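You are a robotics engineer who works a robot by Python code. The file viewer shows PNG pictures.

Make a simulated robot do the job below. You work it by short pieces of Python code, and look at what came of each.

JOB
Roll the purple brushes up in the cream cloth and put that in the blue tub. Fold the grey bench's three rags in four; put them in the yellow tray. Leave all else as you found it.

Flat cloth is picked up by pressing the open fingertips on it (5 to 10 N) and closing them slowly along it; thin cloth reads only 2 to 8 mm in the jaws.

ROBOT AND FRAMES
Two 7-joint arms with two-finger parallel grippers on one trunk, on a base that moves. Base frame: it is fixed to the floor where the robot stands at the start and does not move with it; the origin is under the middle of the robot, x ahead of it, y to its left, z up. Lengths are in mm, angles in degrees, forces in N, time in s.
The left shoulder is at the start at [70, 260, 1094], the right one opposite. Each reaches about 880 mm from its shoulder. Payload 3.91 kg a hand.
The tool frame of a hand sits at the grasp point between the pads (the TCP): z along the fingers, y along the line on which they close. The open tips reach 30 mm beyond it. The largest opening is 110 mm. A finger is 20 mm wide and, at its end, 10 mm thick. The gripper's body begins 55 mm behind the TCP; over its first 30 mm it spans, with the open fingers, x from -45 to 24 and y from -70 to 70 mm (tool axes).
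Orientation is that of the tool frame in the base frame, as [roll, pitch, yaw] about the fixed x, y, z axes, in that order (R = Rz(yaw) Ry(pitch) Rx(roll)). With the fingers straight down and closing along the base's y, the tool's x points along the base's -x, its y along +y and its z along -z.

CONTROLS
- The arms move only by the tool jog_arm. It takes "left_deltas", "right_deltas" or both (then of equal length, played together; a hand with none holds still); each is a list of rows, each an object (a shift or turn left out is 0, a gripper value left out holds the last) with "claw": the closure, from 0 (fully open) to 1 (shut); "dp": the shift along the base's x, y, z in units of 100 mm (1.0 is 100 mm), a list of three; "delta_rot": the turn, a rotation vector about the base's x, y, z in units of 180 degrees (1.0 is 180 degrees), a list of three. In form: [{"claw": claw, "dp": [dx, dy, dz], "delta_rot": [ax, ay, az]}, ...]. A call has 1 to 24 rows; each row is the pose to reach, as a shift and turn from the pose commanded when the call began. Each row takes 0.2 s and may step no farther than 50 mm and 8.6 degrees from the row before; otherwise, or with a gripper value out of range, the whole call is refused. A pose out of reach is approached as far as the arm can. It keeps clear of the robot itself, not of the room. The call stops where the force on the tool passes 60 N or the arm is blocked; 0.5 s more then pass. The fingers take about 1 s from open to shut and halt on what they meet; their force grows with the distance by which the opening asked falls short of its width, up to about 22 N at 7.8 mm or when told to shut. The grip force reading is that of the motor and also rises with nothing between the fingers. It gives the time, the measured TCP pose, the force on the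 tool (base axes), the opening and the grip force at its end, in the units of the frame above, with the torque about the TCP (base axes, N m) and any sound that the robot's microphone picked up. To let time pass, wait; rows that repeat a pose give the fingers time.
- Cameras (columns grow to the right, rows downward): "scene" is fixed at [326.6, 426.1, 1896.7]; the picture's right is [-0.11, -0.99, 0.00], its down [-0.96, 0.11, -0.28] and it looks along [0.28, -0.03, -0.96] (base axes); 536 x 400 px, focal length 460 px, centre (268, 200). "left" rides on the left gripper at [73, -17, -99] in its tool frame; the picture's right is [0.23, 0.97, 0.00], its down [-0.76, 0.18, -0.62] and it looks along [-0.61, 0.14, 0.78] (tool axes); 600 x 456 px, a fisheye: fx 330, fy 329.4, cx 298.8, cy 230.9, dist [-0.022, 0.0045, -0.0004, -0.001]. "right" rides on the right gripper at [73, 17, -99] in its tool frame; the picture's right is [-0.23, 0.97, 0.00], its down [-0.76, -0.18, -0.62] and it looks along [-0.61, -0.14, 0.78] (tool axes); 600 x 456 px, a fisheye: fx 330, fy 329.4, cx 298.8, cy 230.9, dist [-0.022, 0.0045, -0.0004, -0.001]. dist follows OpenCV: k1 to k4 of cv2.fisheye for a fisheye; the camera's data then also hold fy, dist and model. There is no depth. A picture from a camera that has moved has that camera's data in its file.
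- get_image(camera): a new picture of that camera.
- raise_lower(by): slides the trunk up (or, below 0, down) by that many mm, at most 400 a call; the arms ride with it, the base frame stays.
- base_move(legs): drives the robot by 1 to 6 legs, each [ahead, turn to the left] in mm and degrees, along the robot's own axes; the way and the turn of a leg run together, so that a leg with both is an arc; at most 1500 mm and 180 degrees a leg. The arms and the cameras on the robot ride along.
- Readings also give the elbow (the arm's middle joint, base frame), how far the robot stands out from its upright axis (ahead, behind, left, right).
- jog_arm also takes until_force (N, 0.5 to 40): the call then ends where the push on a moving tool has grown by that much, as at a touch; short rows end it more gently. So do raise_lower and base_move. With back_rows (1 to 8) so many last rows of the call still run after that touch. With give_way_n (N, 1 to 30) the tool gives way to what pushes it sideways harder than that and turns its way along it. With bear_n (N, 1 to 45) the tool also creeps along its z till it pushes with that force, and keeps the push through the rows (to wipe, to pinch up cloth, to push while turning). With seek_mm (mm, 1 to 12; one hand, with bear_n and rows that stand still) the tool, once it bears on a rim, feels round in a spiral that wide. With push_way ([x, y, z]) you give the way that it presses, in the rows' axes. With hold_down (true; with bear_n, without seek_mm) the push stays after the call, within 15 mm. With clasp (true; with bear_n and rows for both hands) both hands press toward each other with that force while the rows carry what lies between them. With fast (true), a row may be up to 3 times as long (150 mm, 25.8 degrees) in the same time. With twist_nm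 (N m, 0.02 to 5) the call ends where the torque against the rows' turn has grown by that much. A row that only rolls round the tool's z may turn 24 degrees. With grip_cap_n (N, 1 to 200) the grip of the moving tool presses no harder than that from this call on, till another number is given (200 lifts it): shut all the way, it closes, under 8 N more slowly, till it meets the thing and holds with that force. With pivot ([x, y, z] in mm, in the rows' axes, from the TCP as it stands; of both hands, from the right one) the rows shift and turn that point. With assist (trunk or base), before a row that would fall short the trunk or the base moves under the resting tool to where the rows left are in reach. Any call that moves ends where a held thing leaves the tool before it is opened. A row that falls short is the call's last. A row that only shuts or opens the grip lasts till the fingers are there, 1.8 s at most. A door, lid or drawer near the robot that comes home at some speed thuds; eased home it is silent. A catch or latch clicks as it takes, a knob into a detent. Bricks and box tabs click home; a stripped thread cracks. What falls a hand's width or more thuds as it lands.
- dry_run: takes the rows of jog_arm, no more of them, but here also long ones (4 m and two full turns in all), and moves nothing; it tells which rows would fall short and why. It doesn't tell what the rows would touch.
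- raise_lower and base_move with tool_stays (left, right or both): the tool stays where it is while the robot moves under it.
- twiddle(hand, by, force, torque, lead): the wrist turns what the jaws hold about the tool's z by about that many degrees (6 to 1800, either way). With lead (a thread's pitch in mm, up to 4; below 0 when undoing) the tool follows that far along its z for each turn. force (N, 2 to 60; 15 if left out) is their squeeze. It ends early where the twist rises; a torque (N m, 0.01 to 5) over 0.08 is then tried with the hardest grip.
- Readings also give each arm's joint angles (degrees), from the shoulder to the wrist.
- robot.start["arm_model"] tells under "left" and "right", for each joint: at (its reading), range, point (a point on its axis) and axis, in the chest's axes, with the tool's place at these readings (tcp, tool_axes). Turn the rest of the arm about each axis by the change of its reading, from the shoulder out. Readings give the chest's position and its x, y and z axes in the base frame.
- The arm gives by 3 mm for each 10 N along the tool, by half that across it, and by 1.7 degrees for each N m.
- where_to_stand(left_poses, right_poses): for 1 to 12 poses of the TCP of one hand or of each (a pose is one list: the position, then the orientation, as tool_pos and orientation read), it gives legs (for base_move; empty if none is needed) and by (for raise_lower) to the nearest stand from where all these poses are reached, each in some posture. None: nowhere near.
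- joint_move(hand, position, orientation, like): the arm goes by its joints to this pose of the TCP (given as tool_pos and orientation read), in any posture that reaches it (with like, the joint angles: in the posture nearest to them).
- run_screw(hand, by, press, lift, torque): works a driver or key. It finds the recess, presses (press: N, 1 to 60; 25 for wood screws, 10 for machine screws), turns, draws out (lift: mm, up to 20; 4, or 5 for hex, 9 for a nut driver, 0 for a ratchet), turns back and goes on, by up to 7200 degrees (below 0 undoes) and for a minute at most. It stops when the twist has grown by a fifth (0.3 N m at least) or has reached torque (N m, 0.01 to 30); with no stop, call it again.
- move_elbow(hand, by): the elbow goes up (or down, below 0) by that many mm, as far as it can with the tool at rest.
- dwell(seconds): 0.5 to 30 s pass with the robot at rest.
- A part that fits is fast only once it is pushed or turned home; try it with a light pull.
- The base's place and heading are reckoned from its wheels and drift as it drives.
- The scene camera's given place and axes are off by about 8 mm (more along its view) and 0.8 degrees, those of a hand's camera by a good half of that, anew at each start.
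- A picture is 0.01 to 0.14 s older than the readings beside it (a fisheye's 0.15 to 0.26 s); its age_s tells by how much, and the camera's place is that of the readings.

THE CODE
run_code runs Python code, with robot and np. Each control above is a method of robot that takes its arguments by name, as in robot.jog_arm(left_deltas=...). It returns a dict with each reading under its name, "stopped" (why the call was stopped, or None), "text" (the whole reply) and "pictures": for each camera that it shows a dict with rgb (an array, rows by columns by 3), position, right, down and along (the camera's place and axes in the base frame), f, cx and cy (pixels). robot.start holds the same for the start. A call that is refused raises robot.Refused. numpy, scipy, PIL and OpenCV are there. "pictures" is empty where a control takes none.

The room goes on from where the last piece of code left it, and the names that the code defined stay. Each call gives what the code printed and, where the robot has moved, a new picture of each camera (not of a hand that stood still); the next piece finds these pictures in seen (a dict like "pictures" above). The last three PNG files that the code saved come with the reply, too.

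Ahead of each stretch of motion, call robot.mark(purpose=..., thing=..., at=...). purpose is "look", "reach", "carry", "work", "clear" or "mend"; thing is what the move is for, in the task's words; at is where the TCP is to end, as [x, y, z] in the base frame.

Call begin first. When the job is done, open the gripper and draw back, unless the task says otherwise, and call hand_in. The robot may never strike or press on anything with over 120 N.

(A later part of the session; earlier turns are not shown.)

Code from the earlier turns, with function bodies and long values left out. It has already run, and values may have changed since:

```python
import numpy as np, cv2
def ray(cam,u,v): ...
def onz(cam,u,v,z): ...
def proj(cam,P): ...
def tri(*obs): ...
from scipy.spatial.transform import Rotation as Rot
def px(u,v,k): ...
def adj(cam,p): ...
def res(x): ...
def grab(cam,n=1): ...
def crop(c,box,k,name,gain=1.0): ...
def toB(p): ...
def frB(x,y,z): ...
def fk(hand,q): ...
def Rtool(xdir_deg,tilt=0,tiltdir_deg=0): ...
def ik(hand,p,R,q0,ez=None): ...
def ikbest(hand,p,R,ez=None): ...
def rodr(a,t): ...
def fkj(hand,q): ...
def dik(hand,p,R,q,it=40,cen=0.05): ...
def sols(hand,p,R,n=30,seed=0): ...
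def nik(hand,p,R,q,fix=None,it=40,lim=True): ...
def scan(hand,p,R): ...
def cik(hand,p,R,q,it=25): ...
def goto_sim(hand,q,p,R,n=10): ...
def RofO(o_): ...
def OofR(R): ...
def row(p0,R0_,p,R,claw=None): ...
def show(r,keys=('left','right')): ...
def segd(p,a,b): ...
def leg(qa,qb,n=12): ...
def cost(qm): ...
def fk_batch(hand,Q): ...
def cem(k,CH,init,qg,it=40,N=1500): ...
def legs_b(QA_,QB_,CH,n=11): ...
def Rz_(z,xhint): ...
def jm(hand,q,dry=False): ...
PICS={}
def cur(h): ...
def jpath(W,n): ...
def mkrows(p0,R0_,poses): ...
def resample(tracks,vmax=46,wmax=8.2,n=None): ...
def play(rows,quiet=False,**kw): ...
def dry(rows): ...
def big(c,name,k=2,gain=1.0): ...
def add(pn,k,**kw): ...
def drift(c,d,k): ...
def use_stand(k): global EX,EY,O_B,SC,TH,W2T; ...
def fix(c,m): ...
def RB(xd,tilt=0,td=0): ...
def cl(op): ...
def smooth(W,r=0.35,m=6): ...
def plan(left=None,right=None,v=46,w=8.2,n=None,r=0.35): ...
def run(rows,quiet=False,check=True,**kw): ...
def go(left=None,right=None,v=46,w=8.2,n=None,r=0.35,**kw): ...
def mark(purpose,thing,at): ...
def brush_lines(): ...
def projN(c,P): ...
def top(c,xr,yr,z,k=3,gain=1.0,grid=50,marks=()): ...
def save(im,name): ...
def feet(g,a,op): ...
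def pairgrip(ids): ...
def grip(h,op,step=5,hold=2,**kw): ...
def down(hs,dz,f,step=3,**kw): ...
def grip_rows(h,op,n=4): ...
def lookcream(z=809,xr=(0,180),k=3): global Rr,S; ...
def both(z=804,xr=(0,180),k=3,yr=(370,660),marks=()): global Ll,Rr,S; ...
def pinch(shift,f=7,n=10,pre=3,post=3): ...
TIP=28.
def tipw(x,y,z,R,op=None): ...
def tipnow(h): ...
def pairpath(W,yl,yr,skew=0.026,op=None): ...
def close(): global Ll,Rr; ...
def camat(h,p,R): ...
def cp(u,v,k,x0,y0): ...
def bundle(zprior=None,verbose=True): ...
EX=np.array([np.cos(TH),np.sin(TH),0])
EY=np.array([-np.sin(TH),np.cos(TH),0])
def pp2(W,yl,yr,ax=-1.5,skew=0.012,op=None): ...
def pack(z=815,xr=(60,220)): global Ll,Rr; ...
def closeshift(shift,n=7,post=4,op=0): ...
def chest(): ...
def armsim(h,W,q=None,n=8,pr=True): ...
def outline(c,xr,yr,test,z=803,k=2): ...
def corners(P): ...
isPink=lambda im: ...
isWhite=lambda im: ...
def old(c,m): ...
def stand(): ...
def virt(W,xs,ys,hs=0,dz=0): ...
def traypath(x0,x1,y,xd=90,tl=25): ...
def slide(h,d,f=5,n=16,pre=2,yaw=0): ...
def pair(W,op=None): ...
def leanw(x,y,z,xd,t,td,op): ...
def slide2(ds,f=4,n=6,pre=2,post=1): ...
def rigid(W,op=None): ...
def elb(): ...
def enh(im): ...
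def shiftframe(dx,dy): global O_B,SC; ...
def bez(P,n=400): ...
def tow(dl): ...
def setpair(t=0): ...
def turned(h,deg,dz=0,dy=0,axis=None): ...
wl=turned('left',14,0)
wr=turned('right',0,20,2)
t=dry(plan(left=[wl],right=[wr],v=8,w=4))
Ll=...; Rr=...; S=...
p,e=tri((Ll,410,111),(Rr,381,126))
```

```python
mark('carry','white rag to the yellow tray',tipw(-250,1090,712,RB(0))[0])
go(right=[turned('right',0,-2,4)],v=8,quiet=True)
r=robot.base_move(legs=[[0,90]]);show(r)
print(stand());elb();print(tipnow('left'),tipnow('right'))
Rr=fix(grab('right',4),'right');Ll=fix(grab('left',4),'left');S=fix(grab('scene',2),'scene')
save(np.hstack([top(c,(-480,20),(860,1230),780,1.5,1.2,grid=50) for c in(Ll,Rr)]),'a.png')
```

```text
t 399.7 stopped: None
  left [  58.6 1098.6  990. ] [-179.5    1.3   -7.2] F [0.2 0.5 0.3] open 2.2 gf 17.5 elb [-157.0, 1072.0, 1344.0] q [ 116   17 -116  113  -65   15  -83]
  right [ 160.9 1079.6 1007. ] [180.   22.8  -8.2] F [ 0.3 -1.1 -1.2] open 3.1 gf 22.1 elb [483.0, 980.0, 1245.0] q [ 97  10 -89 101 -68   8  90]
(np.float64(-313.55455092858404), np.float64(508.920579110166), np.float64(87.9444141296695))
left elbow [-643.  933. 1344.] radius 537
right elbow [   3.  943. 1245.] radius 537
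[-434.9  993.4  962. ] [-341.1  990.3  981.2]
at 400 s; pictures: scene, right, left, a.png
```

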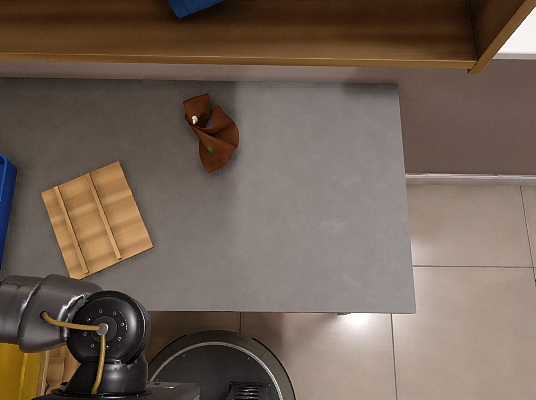

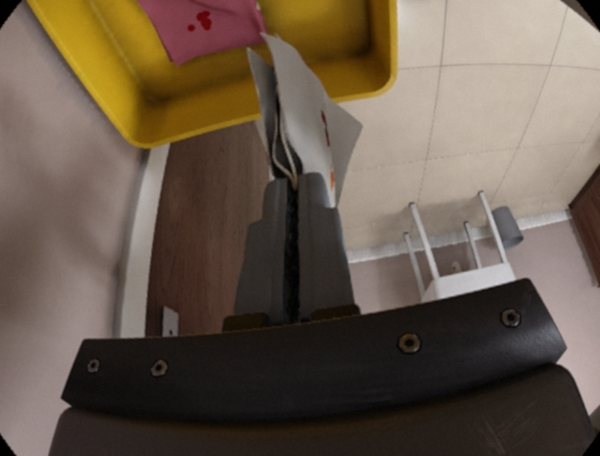

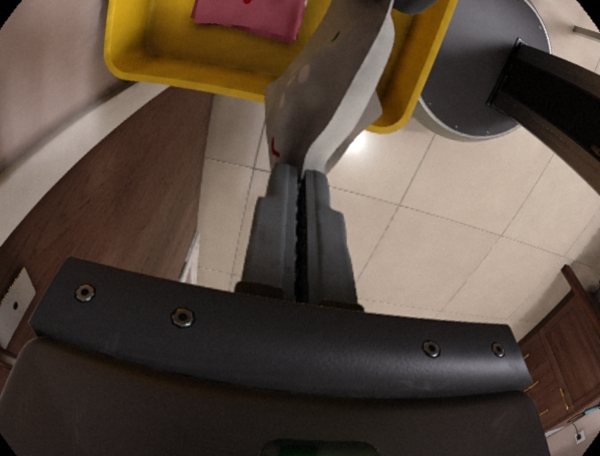

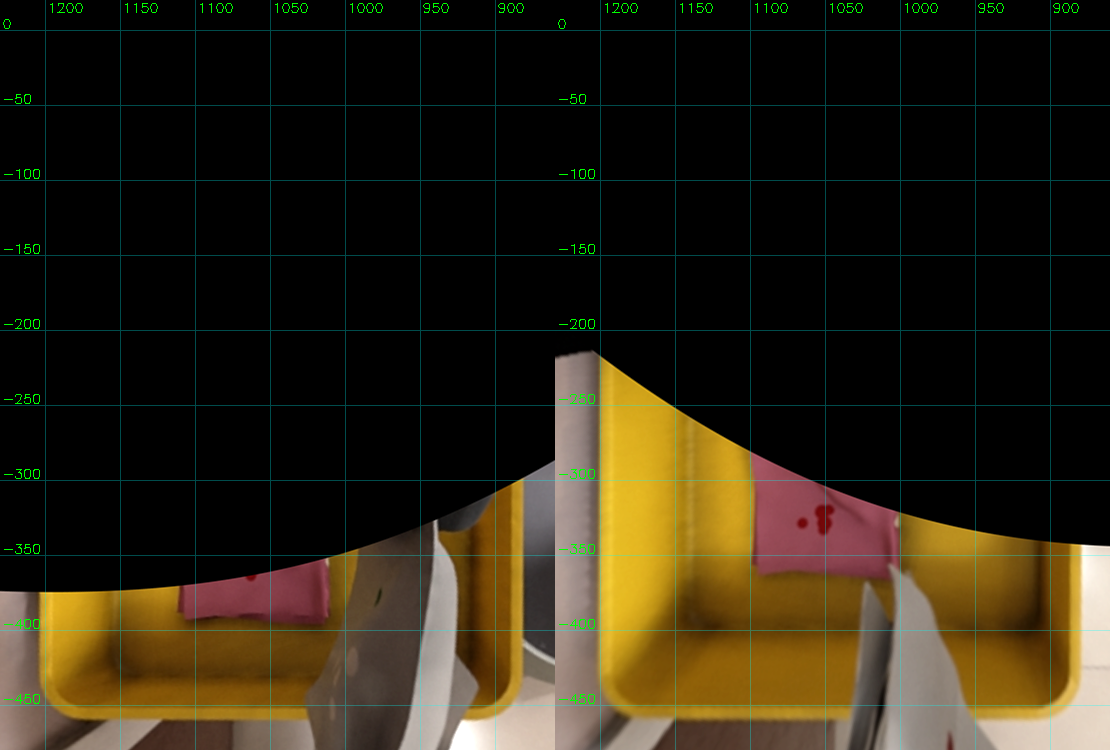

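```python
crop(Ll,(240,0,420,200),5,'a.png',1.5);crop(Rr,(230,20,400,250),5,'b.png',1.5)
p,e=tri((Ll,382.5,115),(Rr,363,126));print(toB(p),e,tipnow('left'),tipnow('right'))
for nm,a in(('free near outer',(261,33)),('free far outer',(247,47))):
    o,d=ray(Rr,*a);print(nm,[toB(o+d*(z_-o[2])/d[2]).round() for z_ in(880,870,860)])
```

```text
[-416.7  937.6  868.2] [0.8, 0.8] [-434.9  993.4  962. ] [-341.1  990.3  981.2]
free near outer [array([-310.,  995.,  880.]), array([-314.,  996.,  870.]), array([-319.,  997.,  860.])]
free far outer [array([-317., 1005.,  880.]), array([-322., 1007.,  870.]), array([-327., 1009.,  860.])]
at 400 s; pictures: a.png, b.png
```

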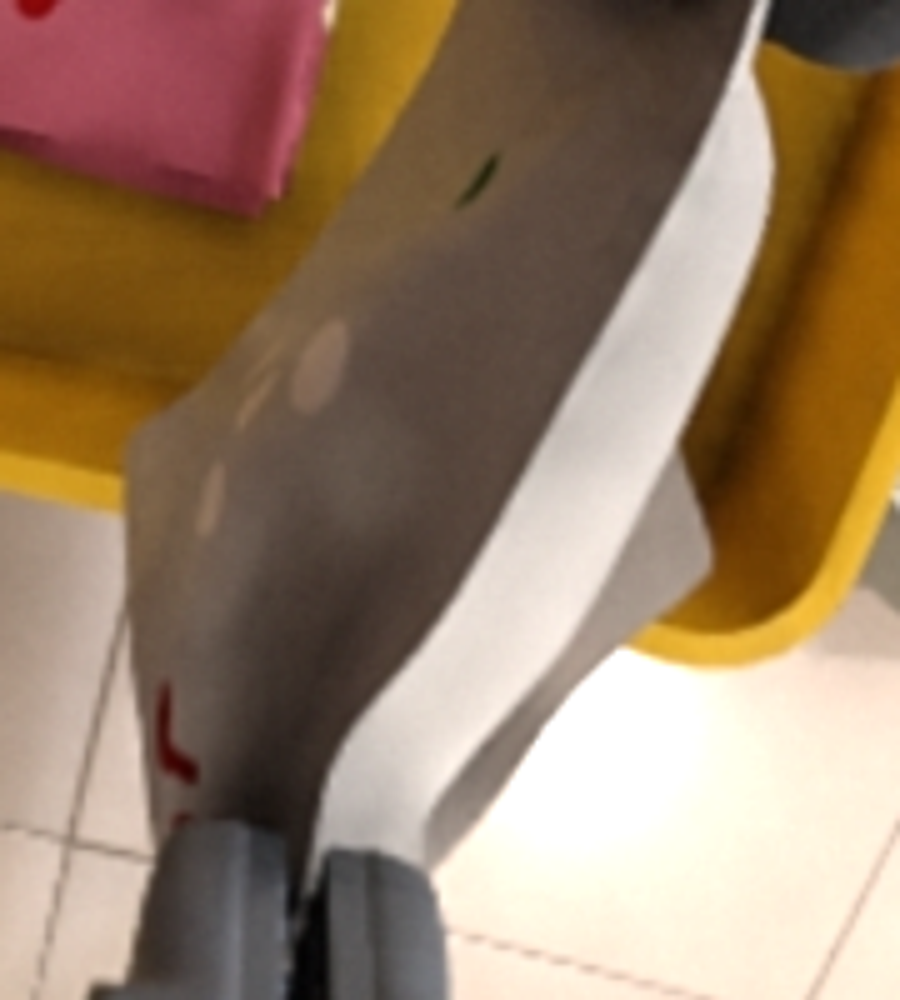

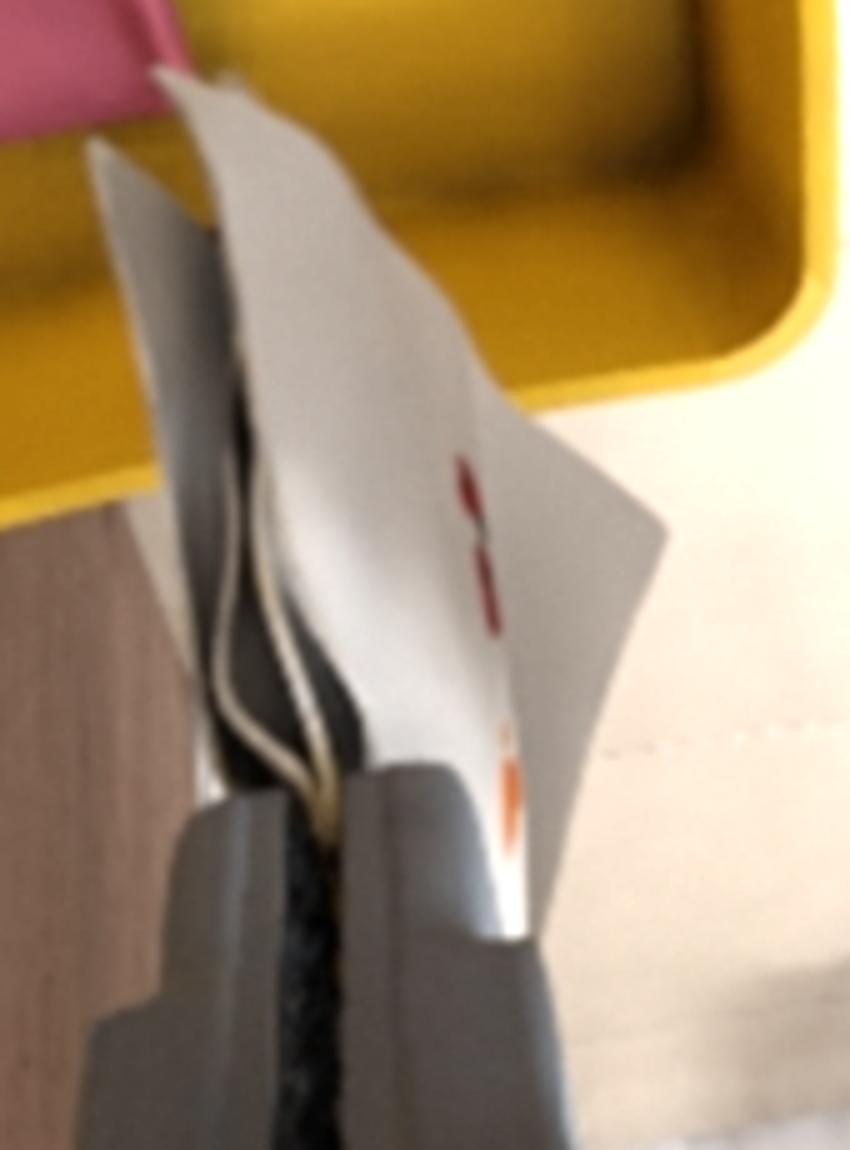

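```python
print(setpair())
W=rigid([(-260,985,945,179,0),(-198,955,880,180,0),(-197,953,828,180,0),(-197,978,808,180,-2),(-197,1020,768,180,-5),(-197,1058,735,180,-8),(-197,1080,721,180,-10)])
armsim('left',W['left']);armsim('right',W['right'])
t=dry(plan(**W,v=19,w=5));print(t)
if 'every row' in t:
    mark('carry','white rag to the yellow tray',W['left'][-1][0])
    go(**{h:W[h][:2] for h in W},v=30,w=5,quiet=True)
    Rr=fix(grab('right',4),'right');Ll=fix(grab('left',4),'left');PICS['wR']=Rr;PICS['wL']=Ll
    save(np.hstack([np.clip(c['rgb']*1.3,0,255).astype(np.uint8) for c in(Ll,Rr)]),'a.png')
```

```text
(array([-388. ,  991.9,  971.6]), np.float64(178.12810374933704))
[-306.  986.  963.] err 0.0 q [ 111.   -1. -113.   99.  -65.   17.  -76.] elb [-520.  947. 1319.] wr [-302.  984. 1153.]
[-244.  955.  898.] err 0.0 q [ 103.  -11. -115.   93.  -63.   11.  -70.] elb [-453.  945. 1265.] wr [-240.  953. 1088.]
[-243.  953.  846.] err 0.0 q [  96.  -12. -117.   89.  -63.    6.  -73.] elb [-447.  949. 1220.] wr [-239.  951. 1036.]
[-243.  978.  826.] err 0.0 q [  92.  -12. -118.   80.  -63.    9.  -81.] elb [-447.  950. 1197.] wr [-239.  984. 1016.]
[-243. 1021.  786.] err 0.0 q [  86.  -16. -122.   60.  -63.   16.  -95.] elb [-426.  940. 1157.] wr [-239. 1037.  976.]
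[-243. 1060.  753.] err 7.5 q [  80.  -22. -132.   37.  -60.   30. -106.] elb [-393.  917. 1118.] wr [-246. 1080.  943.]
[-243. 1083.  739.] err 26.7 q [  77.  -22. -132.   30.  -61.   32. -111.] elb [-393.  913. 1102.] wr [-259. 1093.  934.]
[-202.  985.  980.] err 0.0 q [ 94.  29. -90. 112. -68.   8.  81.] elb [ 123.  907. 1223.] wr [-129.  987. 1156.]
[-140.  956.  915.] err 0.0 q [ 87.  40. -94. 118. -64.   2.  73.] elb [ 180.  872. 1180.] wr [ -67.  959. 1091.]
[-139.  954.  863.] err 0.0 q [ 81.  39. -96. 115. -61.  -3.  67.] elb [ 178.  870. 1147.] wr [ -66.  957. 1039.]
[-139.  980.  843.] err 0.0 q [ 80.  36. -97. 105. -60.   1.  62.] elb [ 163.  879. 1138.] wr [ -66.  989. 1018.]
[-139. 1024.  803.] err 0.0 q [  78.   30. -100.   88.  -59.    8.   53.] elb [ 129.  896. 1120.] wr [ -66. 1042.  977.]
[-139. 1063.  770.] err 0.0 q [  77.   23. -103.   68.  -59.   18.   44.] elb [  81.  915. 1106.] wr [ -66. 1091.  943.]
[-139. 1087.  756.] err 0.0 q [  76.   16. -107.   54.  -59.   26.   39.] elb [  41.  926. 1100.] wr [ -66. 1120.  928.]
left hand would fall short: row 23, 24 (row 23: joint 2 at its end (1 is at the shoulder); short by 15.0 mm and 1.0 degrees; the last pose is in reach with the trunk moved by -350.0 mm; with assist the robot looks for a place from which the rows are in reach)
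at 400 s; pictures: scene
```

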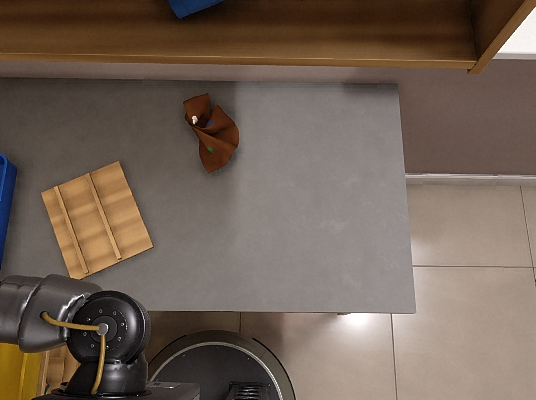

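```python
x0,y0,h0=stand()
def pathW(tl,ye,xc=-197): return rigid([(xc-1,955,880,180,0),(xc,953,828,180,0),(xc,978,808,180,tl*.2),(xc,1020,768,180,tl*.5),(xc,ye-22,735,180,tl*.8),(xc,ye,721,180,tl)])
for H,dz,tl,ye in((h0,0,0,1076),(h0,0,-4,1076),(h0,-100,-6,1076),(82,0,-4,1076),(82,0,-8,1076),(80,0,-6,1076),(82,-100,-10,1080)):
    V={h:virt(w,x0,y0,H,dz) for h,w in pathW(tl,ye).items()}
    t=robot.dry_run(**{h+'_deltas':mkrows(*cur(h),[(w[0],w[1],None) for w in V[h]]) for h in V})['text'];print(round(H),dz,tl,t[:150])
```

```text
88 0 0 every row is in reach
88 0 -4 left hand would fall short: row 6 (row 6: joint 2 at its end (1 is at the shoulder); short by 12.0 mm and 0.0 degrees; the last pose is in reach with 
88 -100 -6 every row is in reach
82 0 -4 every row is in reach
82 0 -8 every row is in reach
80 0 -6 every row is in reach
82 -100 -10 every row is in reach
at 400 s; pictures: scene
```

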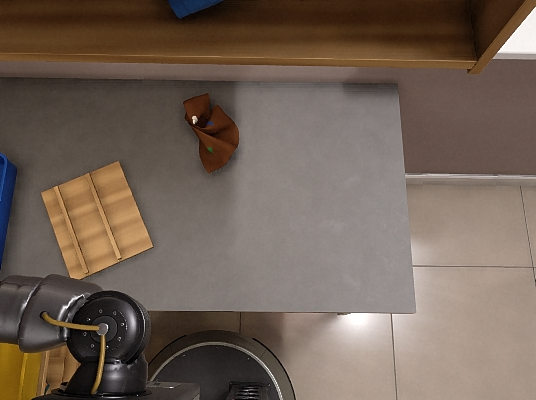

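```python
mark('carry','white rag to the yellow tray',tipw(-243,1078,712,RB(0))[0])
go(**rigid([(-280,975,962,179,0),(-198,956,955,180,0)]),v=30,w=5,quiet=True)
r=robot.raise_lower(by=-100);show(r)
print(tipnow('left'),tipnow('right'))
Rr=fix(grab('right',4),'right');Ll=fix(grab('left',4),'left');PICS['wR']=Rr;PICS['wL']=Ll
save(cv2.resize(np.clip(Ll['rgb']*1.5,0,255).astype(np.uint8),None,fx=2,fy=2,interpolation=cv2.INTER_CUBIC),'a.png')
save(cv2.resize(np.clip(Rr['rgb']*1.5,0,255).astype(np.uint8),None,fx=2,fy=2,interpolation=cv2.INTER_CUBIC),'b.png')
```

```text
t 404.1 stopped: None
  left [ 240.2 1031.2  874.3] [-179.5    1.    -5.3] F [ 0.1  0.2 -0.5] open 2.2 gf 17.8 elb [18.0, 1044.0, 1222.0] q [ 112   -9 -110   95  -66   19  -69]
  right [ 343.5 1016.   891.3] [-179.9   22.7   -6.1] F [ 0.  -0.5 -0.7] open 3.1 gf 22.0 elb [647.0, 879.0, 1128.0] q [ 96  40 -89 120 -69  11  79]
[-244.8  955.4  846.3] [-150.7  955.9  865.5]
at 405 s; pictures: scene, right, left, a.png, b.png
```

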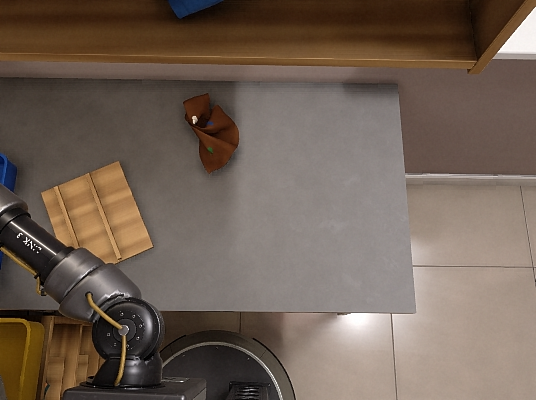

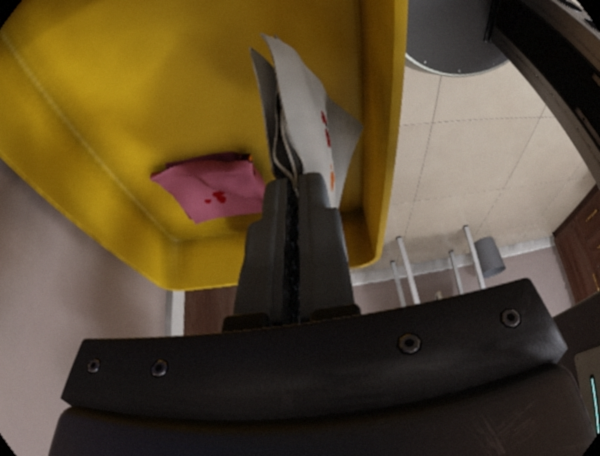

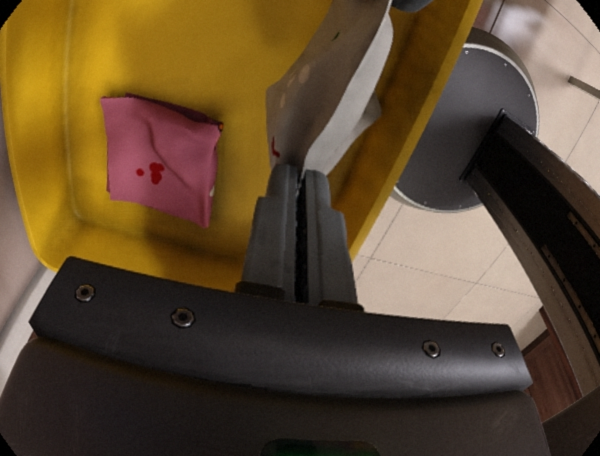

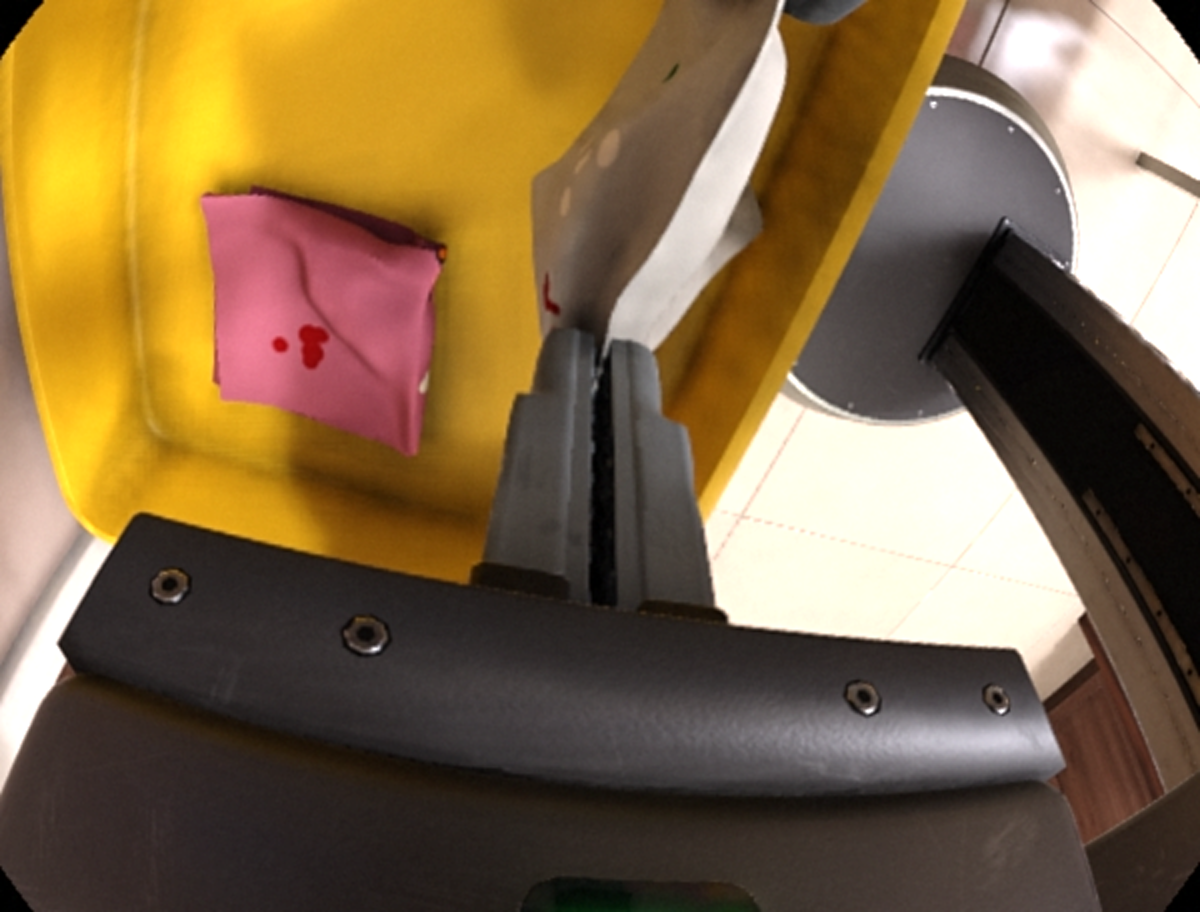

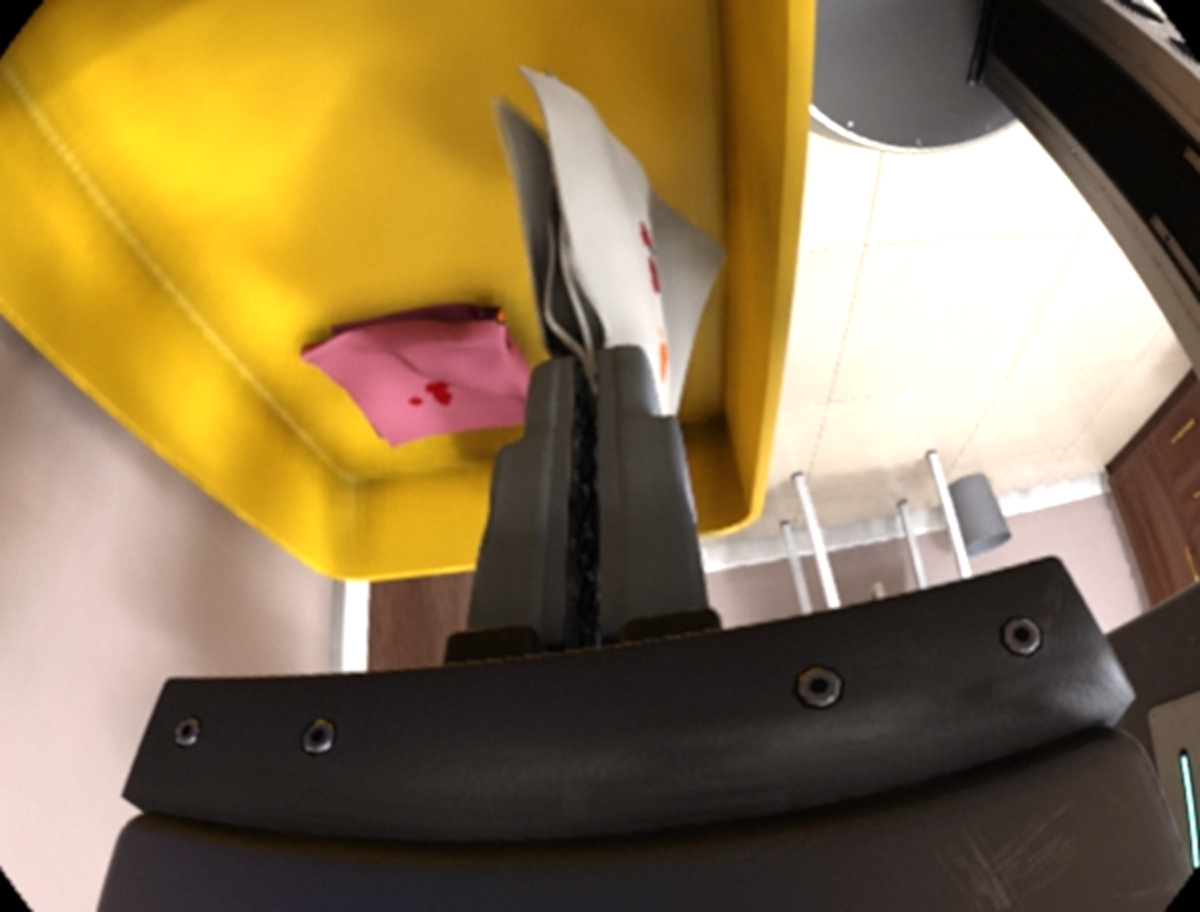

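```python
crop(Rr,(140,135,280,235),8,'b.png',1.9)
W=rigid([(-197,954,828,180,0),(-197,978,808,180,-1),(-197,1020,768,180,-3),(-197,1056,735,180,-5),(-197,1077,721,180,-6)])
go(**W,v=17,w=5)
print(tipnow('left'),tipnow('right'))
Rr=fix(grab('right',3),'right');Ll=fix(grab('left',3),'left')
save(np.hstack([np.clip(c['rgb']*1.4,0,255).astype(np.uint8) for c in(Ll,Rr)]),'a.png')
```

```text
t 408.3 stopped: None
  left [ 260.7 1153.5  738.5] [174.5   1.8  -5.5] F [-1.   0.7 -0.1] open 2.2 gf 17.8 elb [88.0, 1027.0, 1079.0] q [  90  -22 -130   42  -64   34 -105]
  right [ 363.  1139.7  754.9] [173.6  23.2  -9.1] F [ 1.3 -1.  -0.5] open 3.1 gf 22.2 elb [570.0, 941.0, 1055.0] q [ 84  25 -99  74 -65  18  48]
  ["left joints allow a turn about the tool's z of: [80.0, -290.0]", "right joints allow a turn about the tool's z of: [130.0, -240.0]"]
[-244.  1076.4  710.6] [-151.1 1078.5  729.3]
at 408 s; pictures: scene, right, left, b.png, a.png
```

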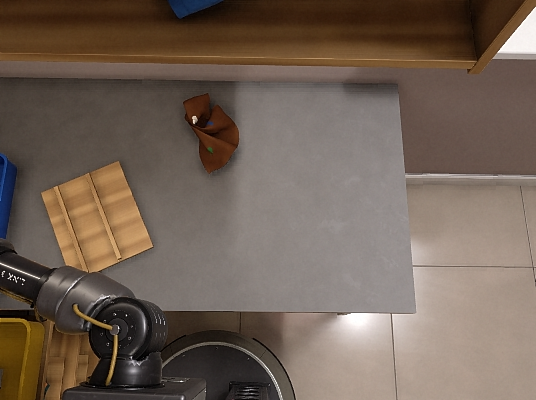

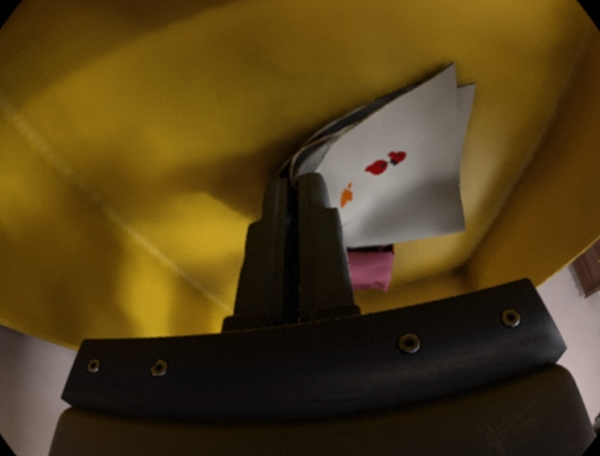

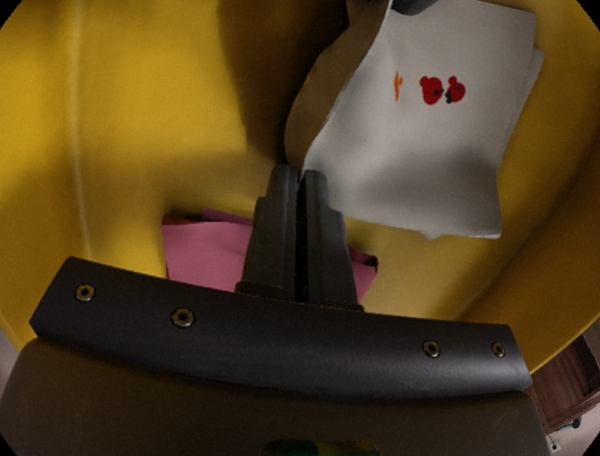

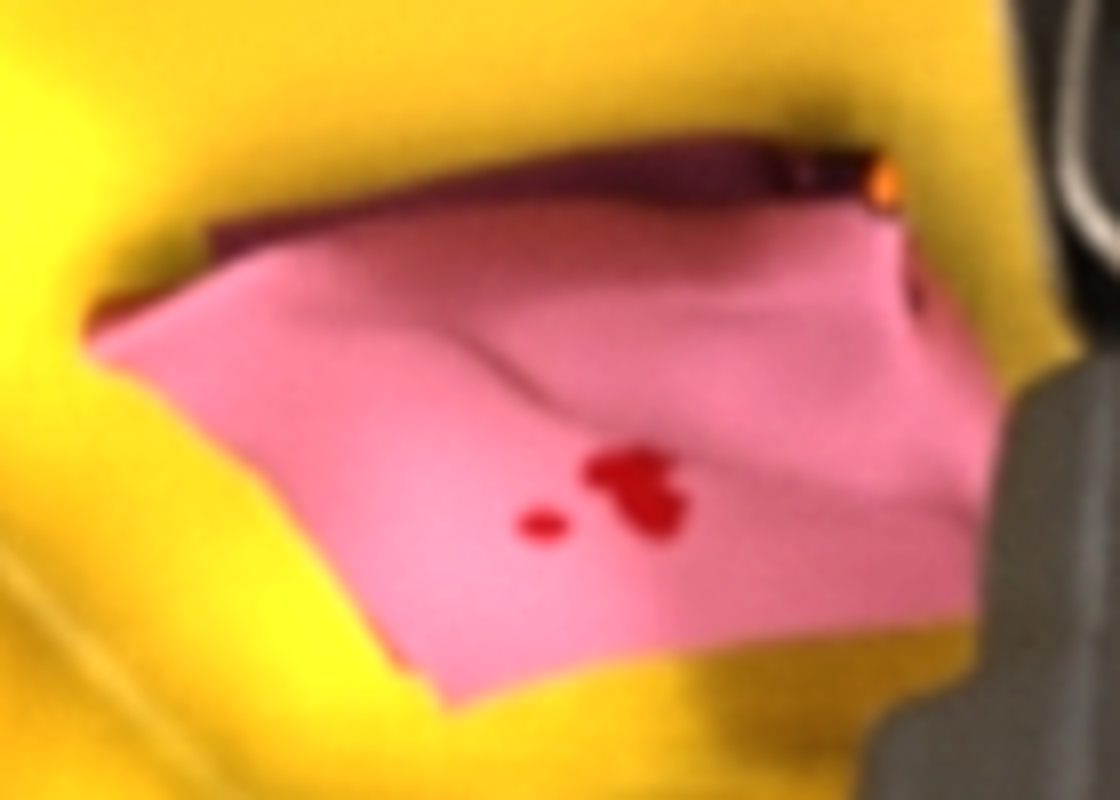

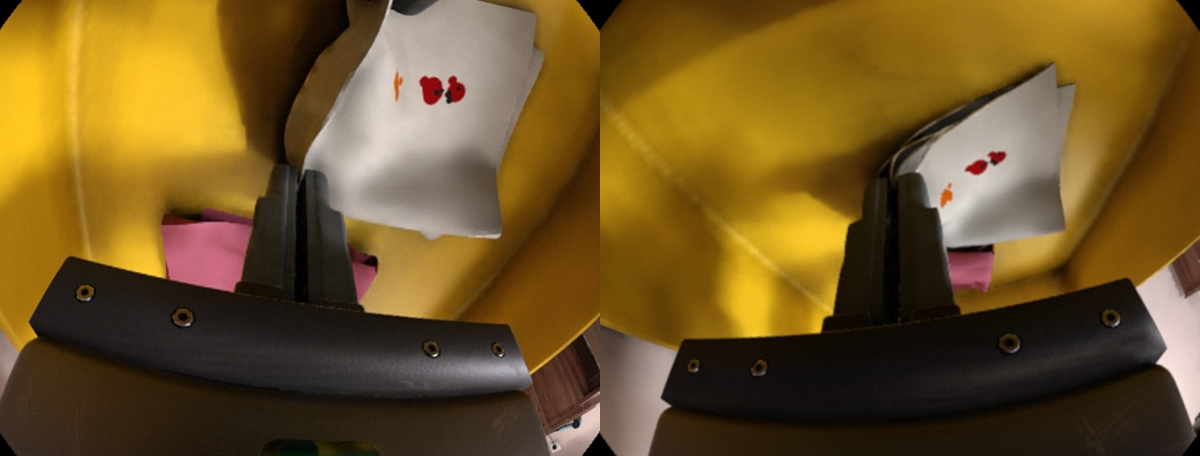

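```python
print(toB(onz(Ll,432,239,701)))
setpair(-6)
W=rigid([(-197,1086,724,180,-3,22)])
mark('clear','white rag in the yellow tray',tipw(-260,1050,880,RB(0))[0])
run(plan(**W,n=4),quiet=True)
W=rigid([(-197,1090,750,180,-1,28),(-199,1080,785,180,0,32)])
go(**W,v=20,quiet=True)
r=robot.raise_lower(by=100);show(r)
print(tipnow('left'),tipnow('right'));elb()
Rr=fix(grab('right',5),'right');Ll=fix(grab('left',5),'left');PICS['w2R']=Rr;PICS['w2L']=Ll
save(np.hstack([top(c,(-460,-80),(900,1200),705,2.4,1.4,grid=50) for c in(Ll,Rr)]),'a.png')
```

```text
[-266.   981.6  701. ]
t 412.5 stopped: None
  left [ 259.8 1155.9  903.5] [-179.4    1.6   -6.9] F [-0.8  1.3 -0.6] open 31.7 gf 0.0 elb [59.0, 1044.0, 1239.0] q [  99  -16 -121   57  -67   24 -100]
  right [ 362.6 1137.9  918.9] [179.8  23.3  -7.9] F [ 1.  -1.6 -0.4] open 32.2 gf 0.1 elb [597.0, 926.0, 1191.9] q [ 90  30 -96  86 -65  14  56]
[-245.4 1081.6  875.5] [-151.3 1079.4  893.2]
left elbow [-425.  939. 1239.] radius 445
right elbow [ 125.  907. 1192.] radius 592
at 413 s; pictures: scene, right, left, a.png
```

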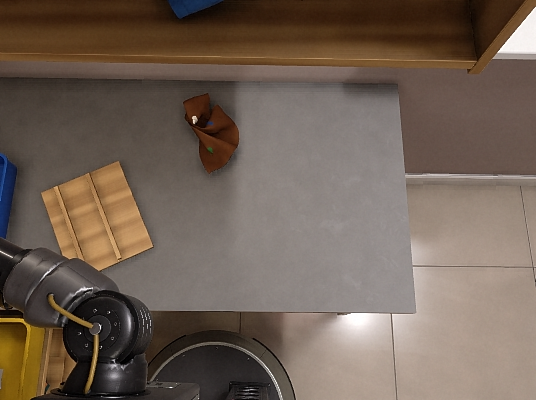

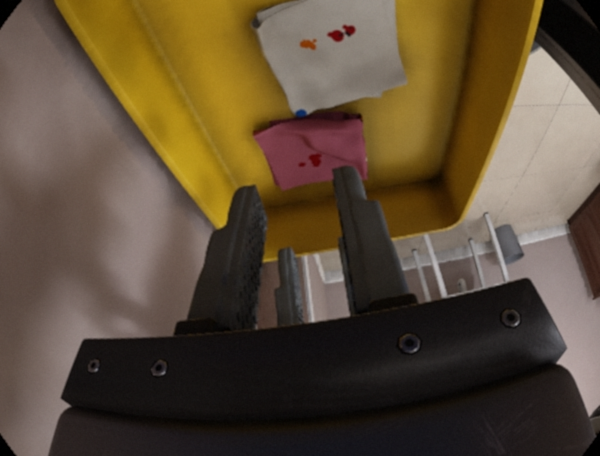

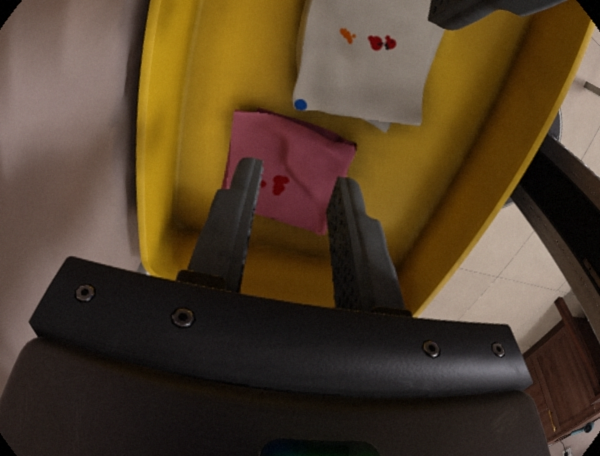

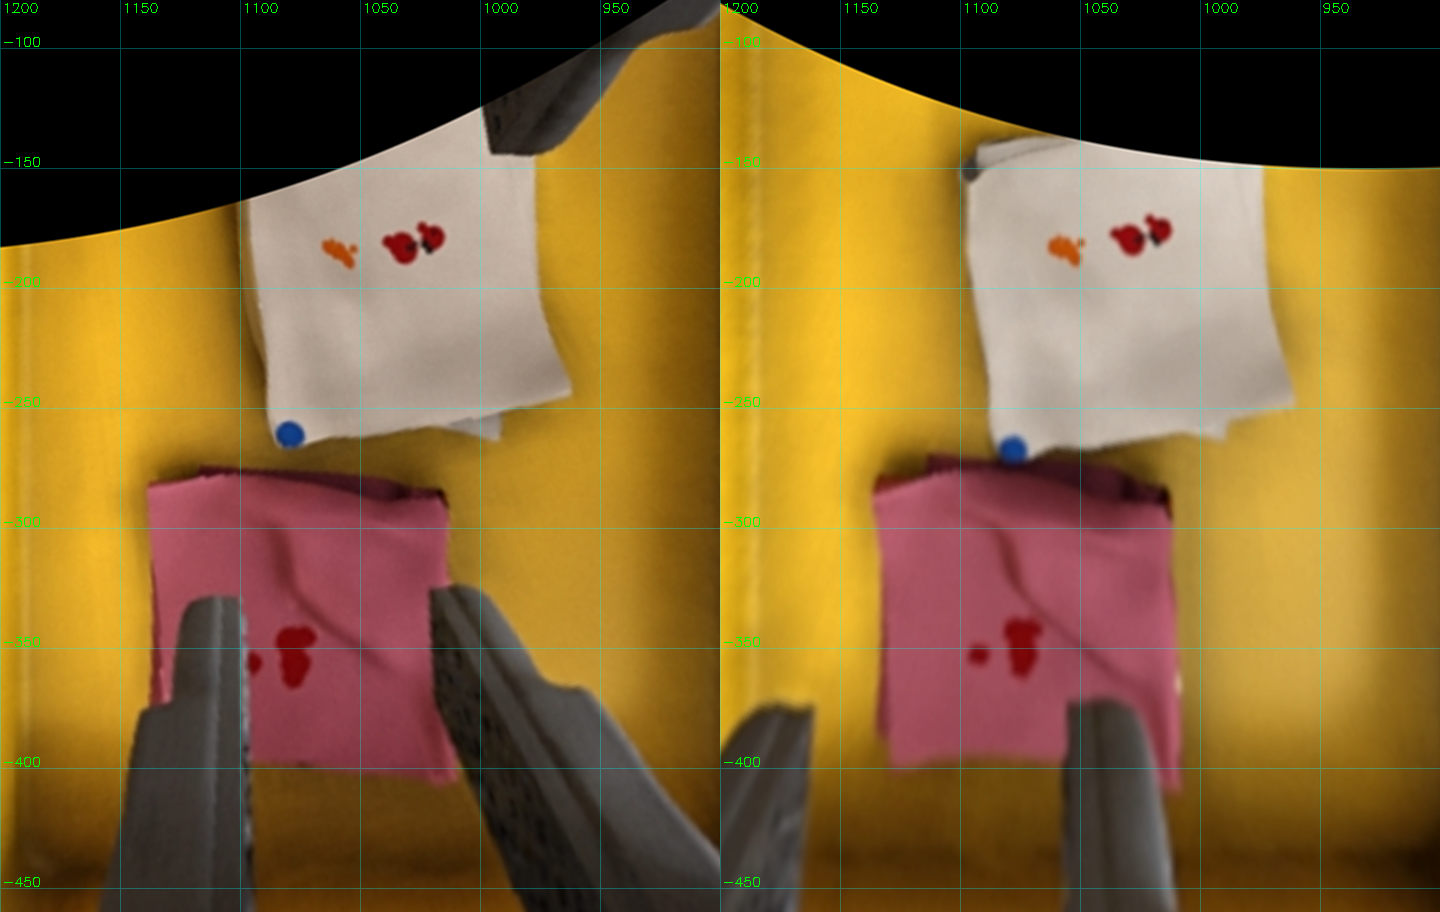

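```python
WL=[tipw(-235,990,885,RB(-12),32)];WR=[tipw(-75,985,885,RB(-12,12,168),32)]
mark('clear','white rag in the yellow tray',WR[0][0])
go(left=WL,right=WR,v=30);elb()
Rr=fix(grab('right',8),'right');Ll=fix(grab('left',5),'left');PICS['w3R']=Rr;PICS['w3L']=Ll
save(np.hstack([top(c,(-300,-80),(920,1140),705,3.4,1.4,grid=50) for c in(Ll,Rr)]),'a.png')
crop(Rr,(130,60,350,220),5,'b.png',1.5)
```

```text
t 413.9 stopped: None
  left [ 254.3 1064.   913.6] [-179.5    0.1  -21.2] F [-0.4  0.1 -0.3] open 31.7 gf 0.1 elb [31.0, 1055.0, 1265.0] q [ 102  -11 -113   85  -66   14  -94]
  right [ 416.1 1032.3  913.4] [-179.7   11.7  -21. ] F [ 0.1 -0.1 -0.4] open 32.2 gf 0.1 elb [653.0, 874.0, 1211.0] q [  94   41 -100  114  -70    0   82]
  ["left joints allow a turn about the tool's z of: [90.0, -270.0]", "right joints allow a turn about the tool's z of: [90.0, -260.0]"]
left elbow [-455.  946. 1265.] radius 459
right elbow [ 188.  865. 1211.] radius 615
at 414 s; pictures: scene, right, left, a.png, b.png
```

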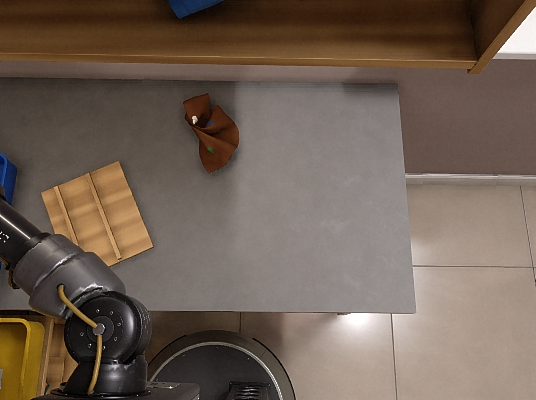

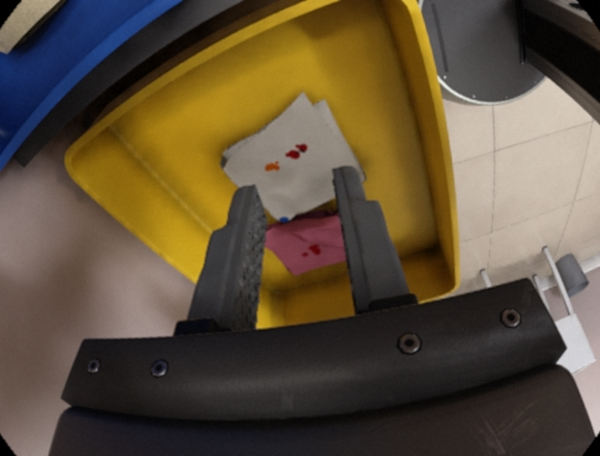

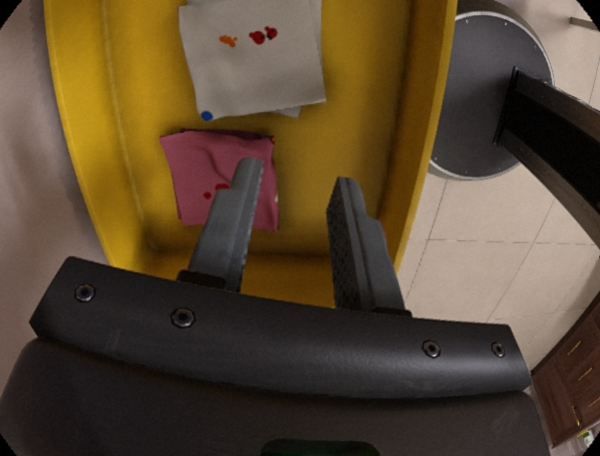

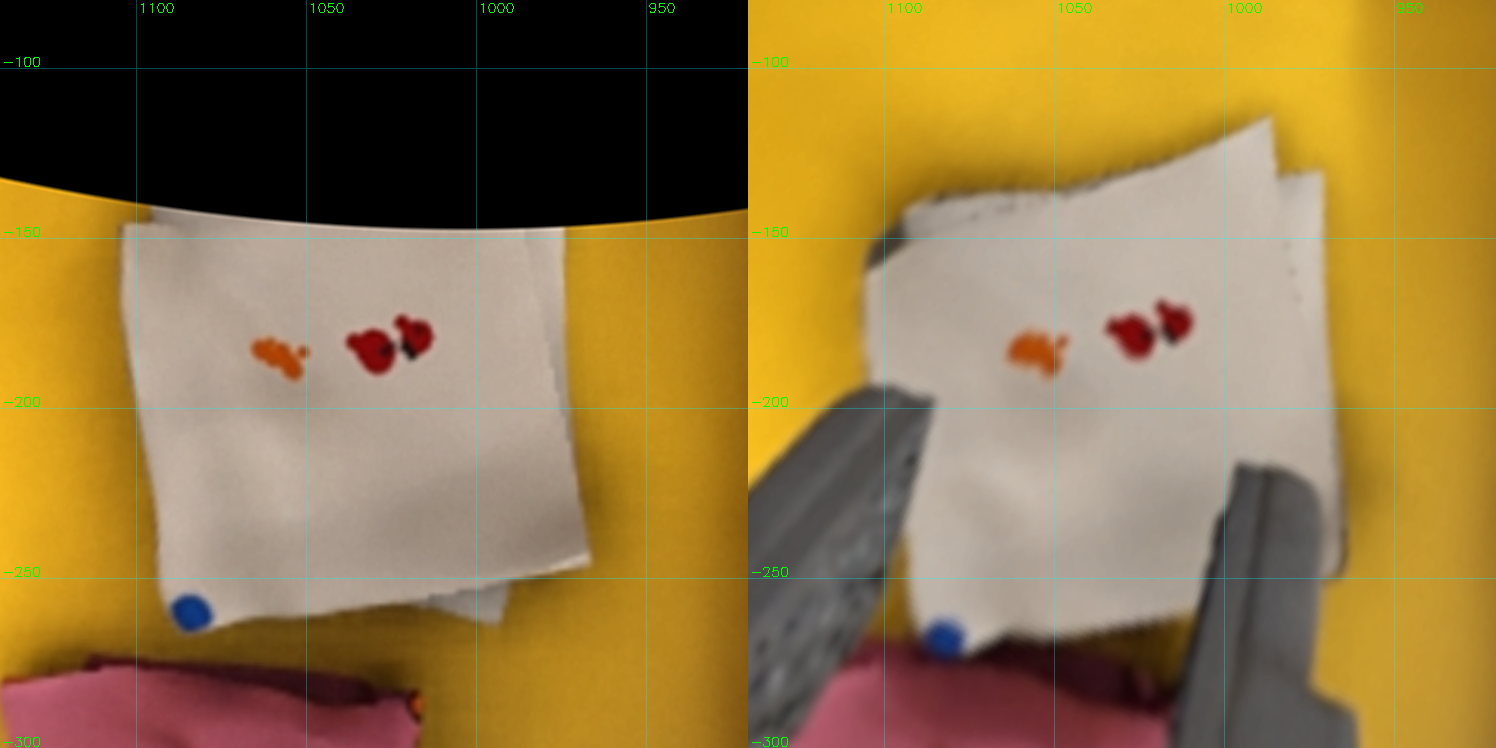

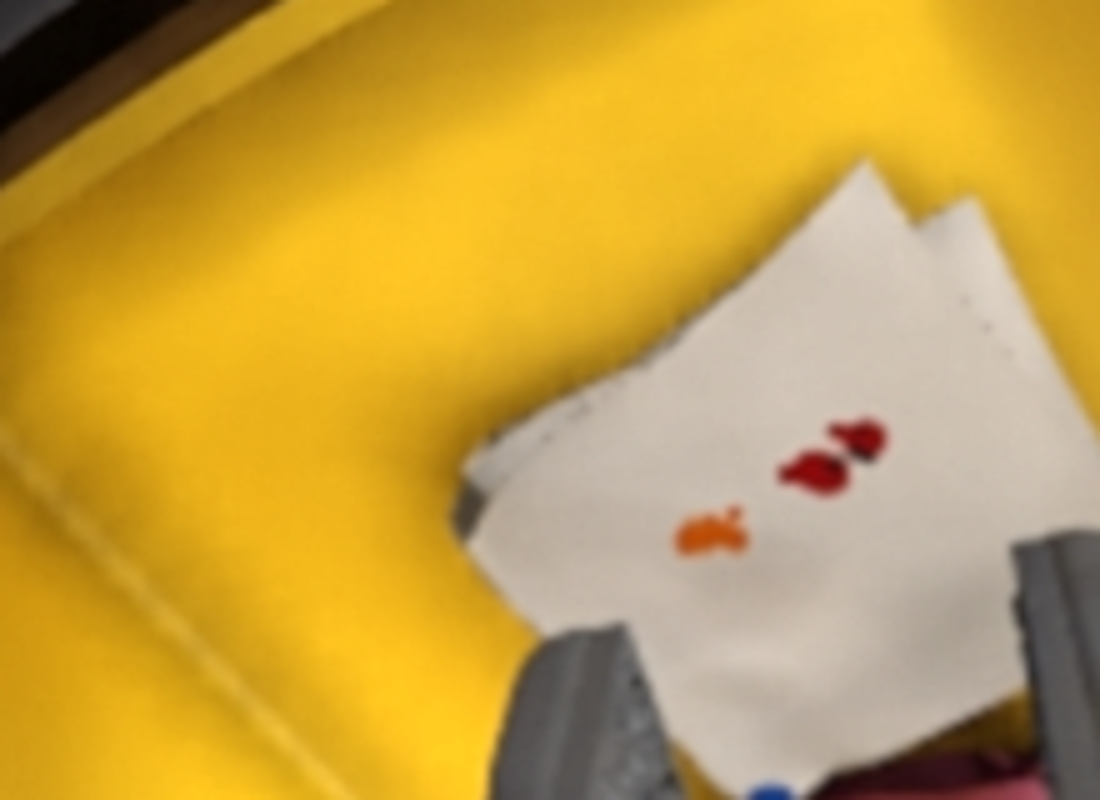

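```python
crop(PICS['bL'],(310,120,560,280),5,'a.png',2.0)
crop(PICS['bR'],(110,200,280,350),7,'b.png',1.7)
S=fix(grab('scene',12),'scene');crop(S,(170,85,250,180),11,'c.png',1.9)
```

```text
at 414 s; pictures: a.png, b.png, c.png
```

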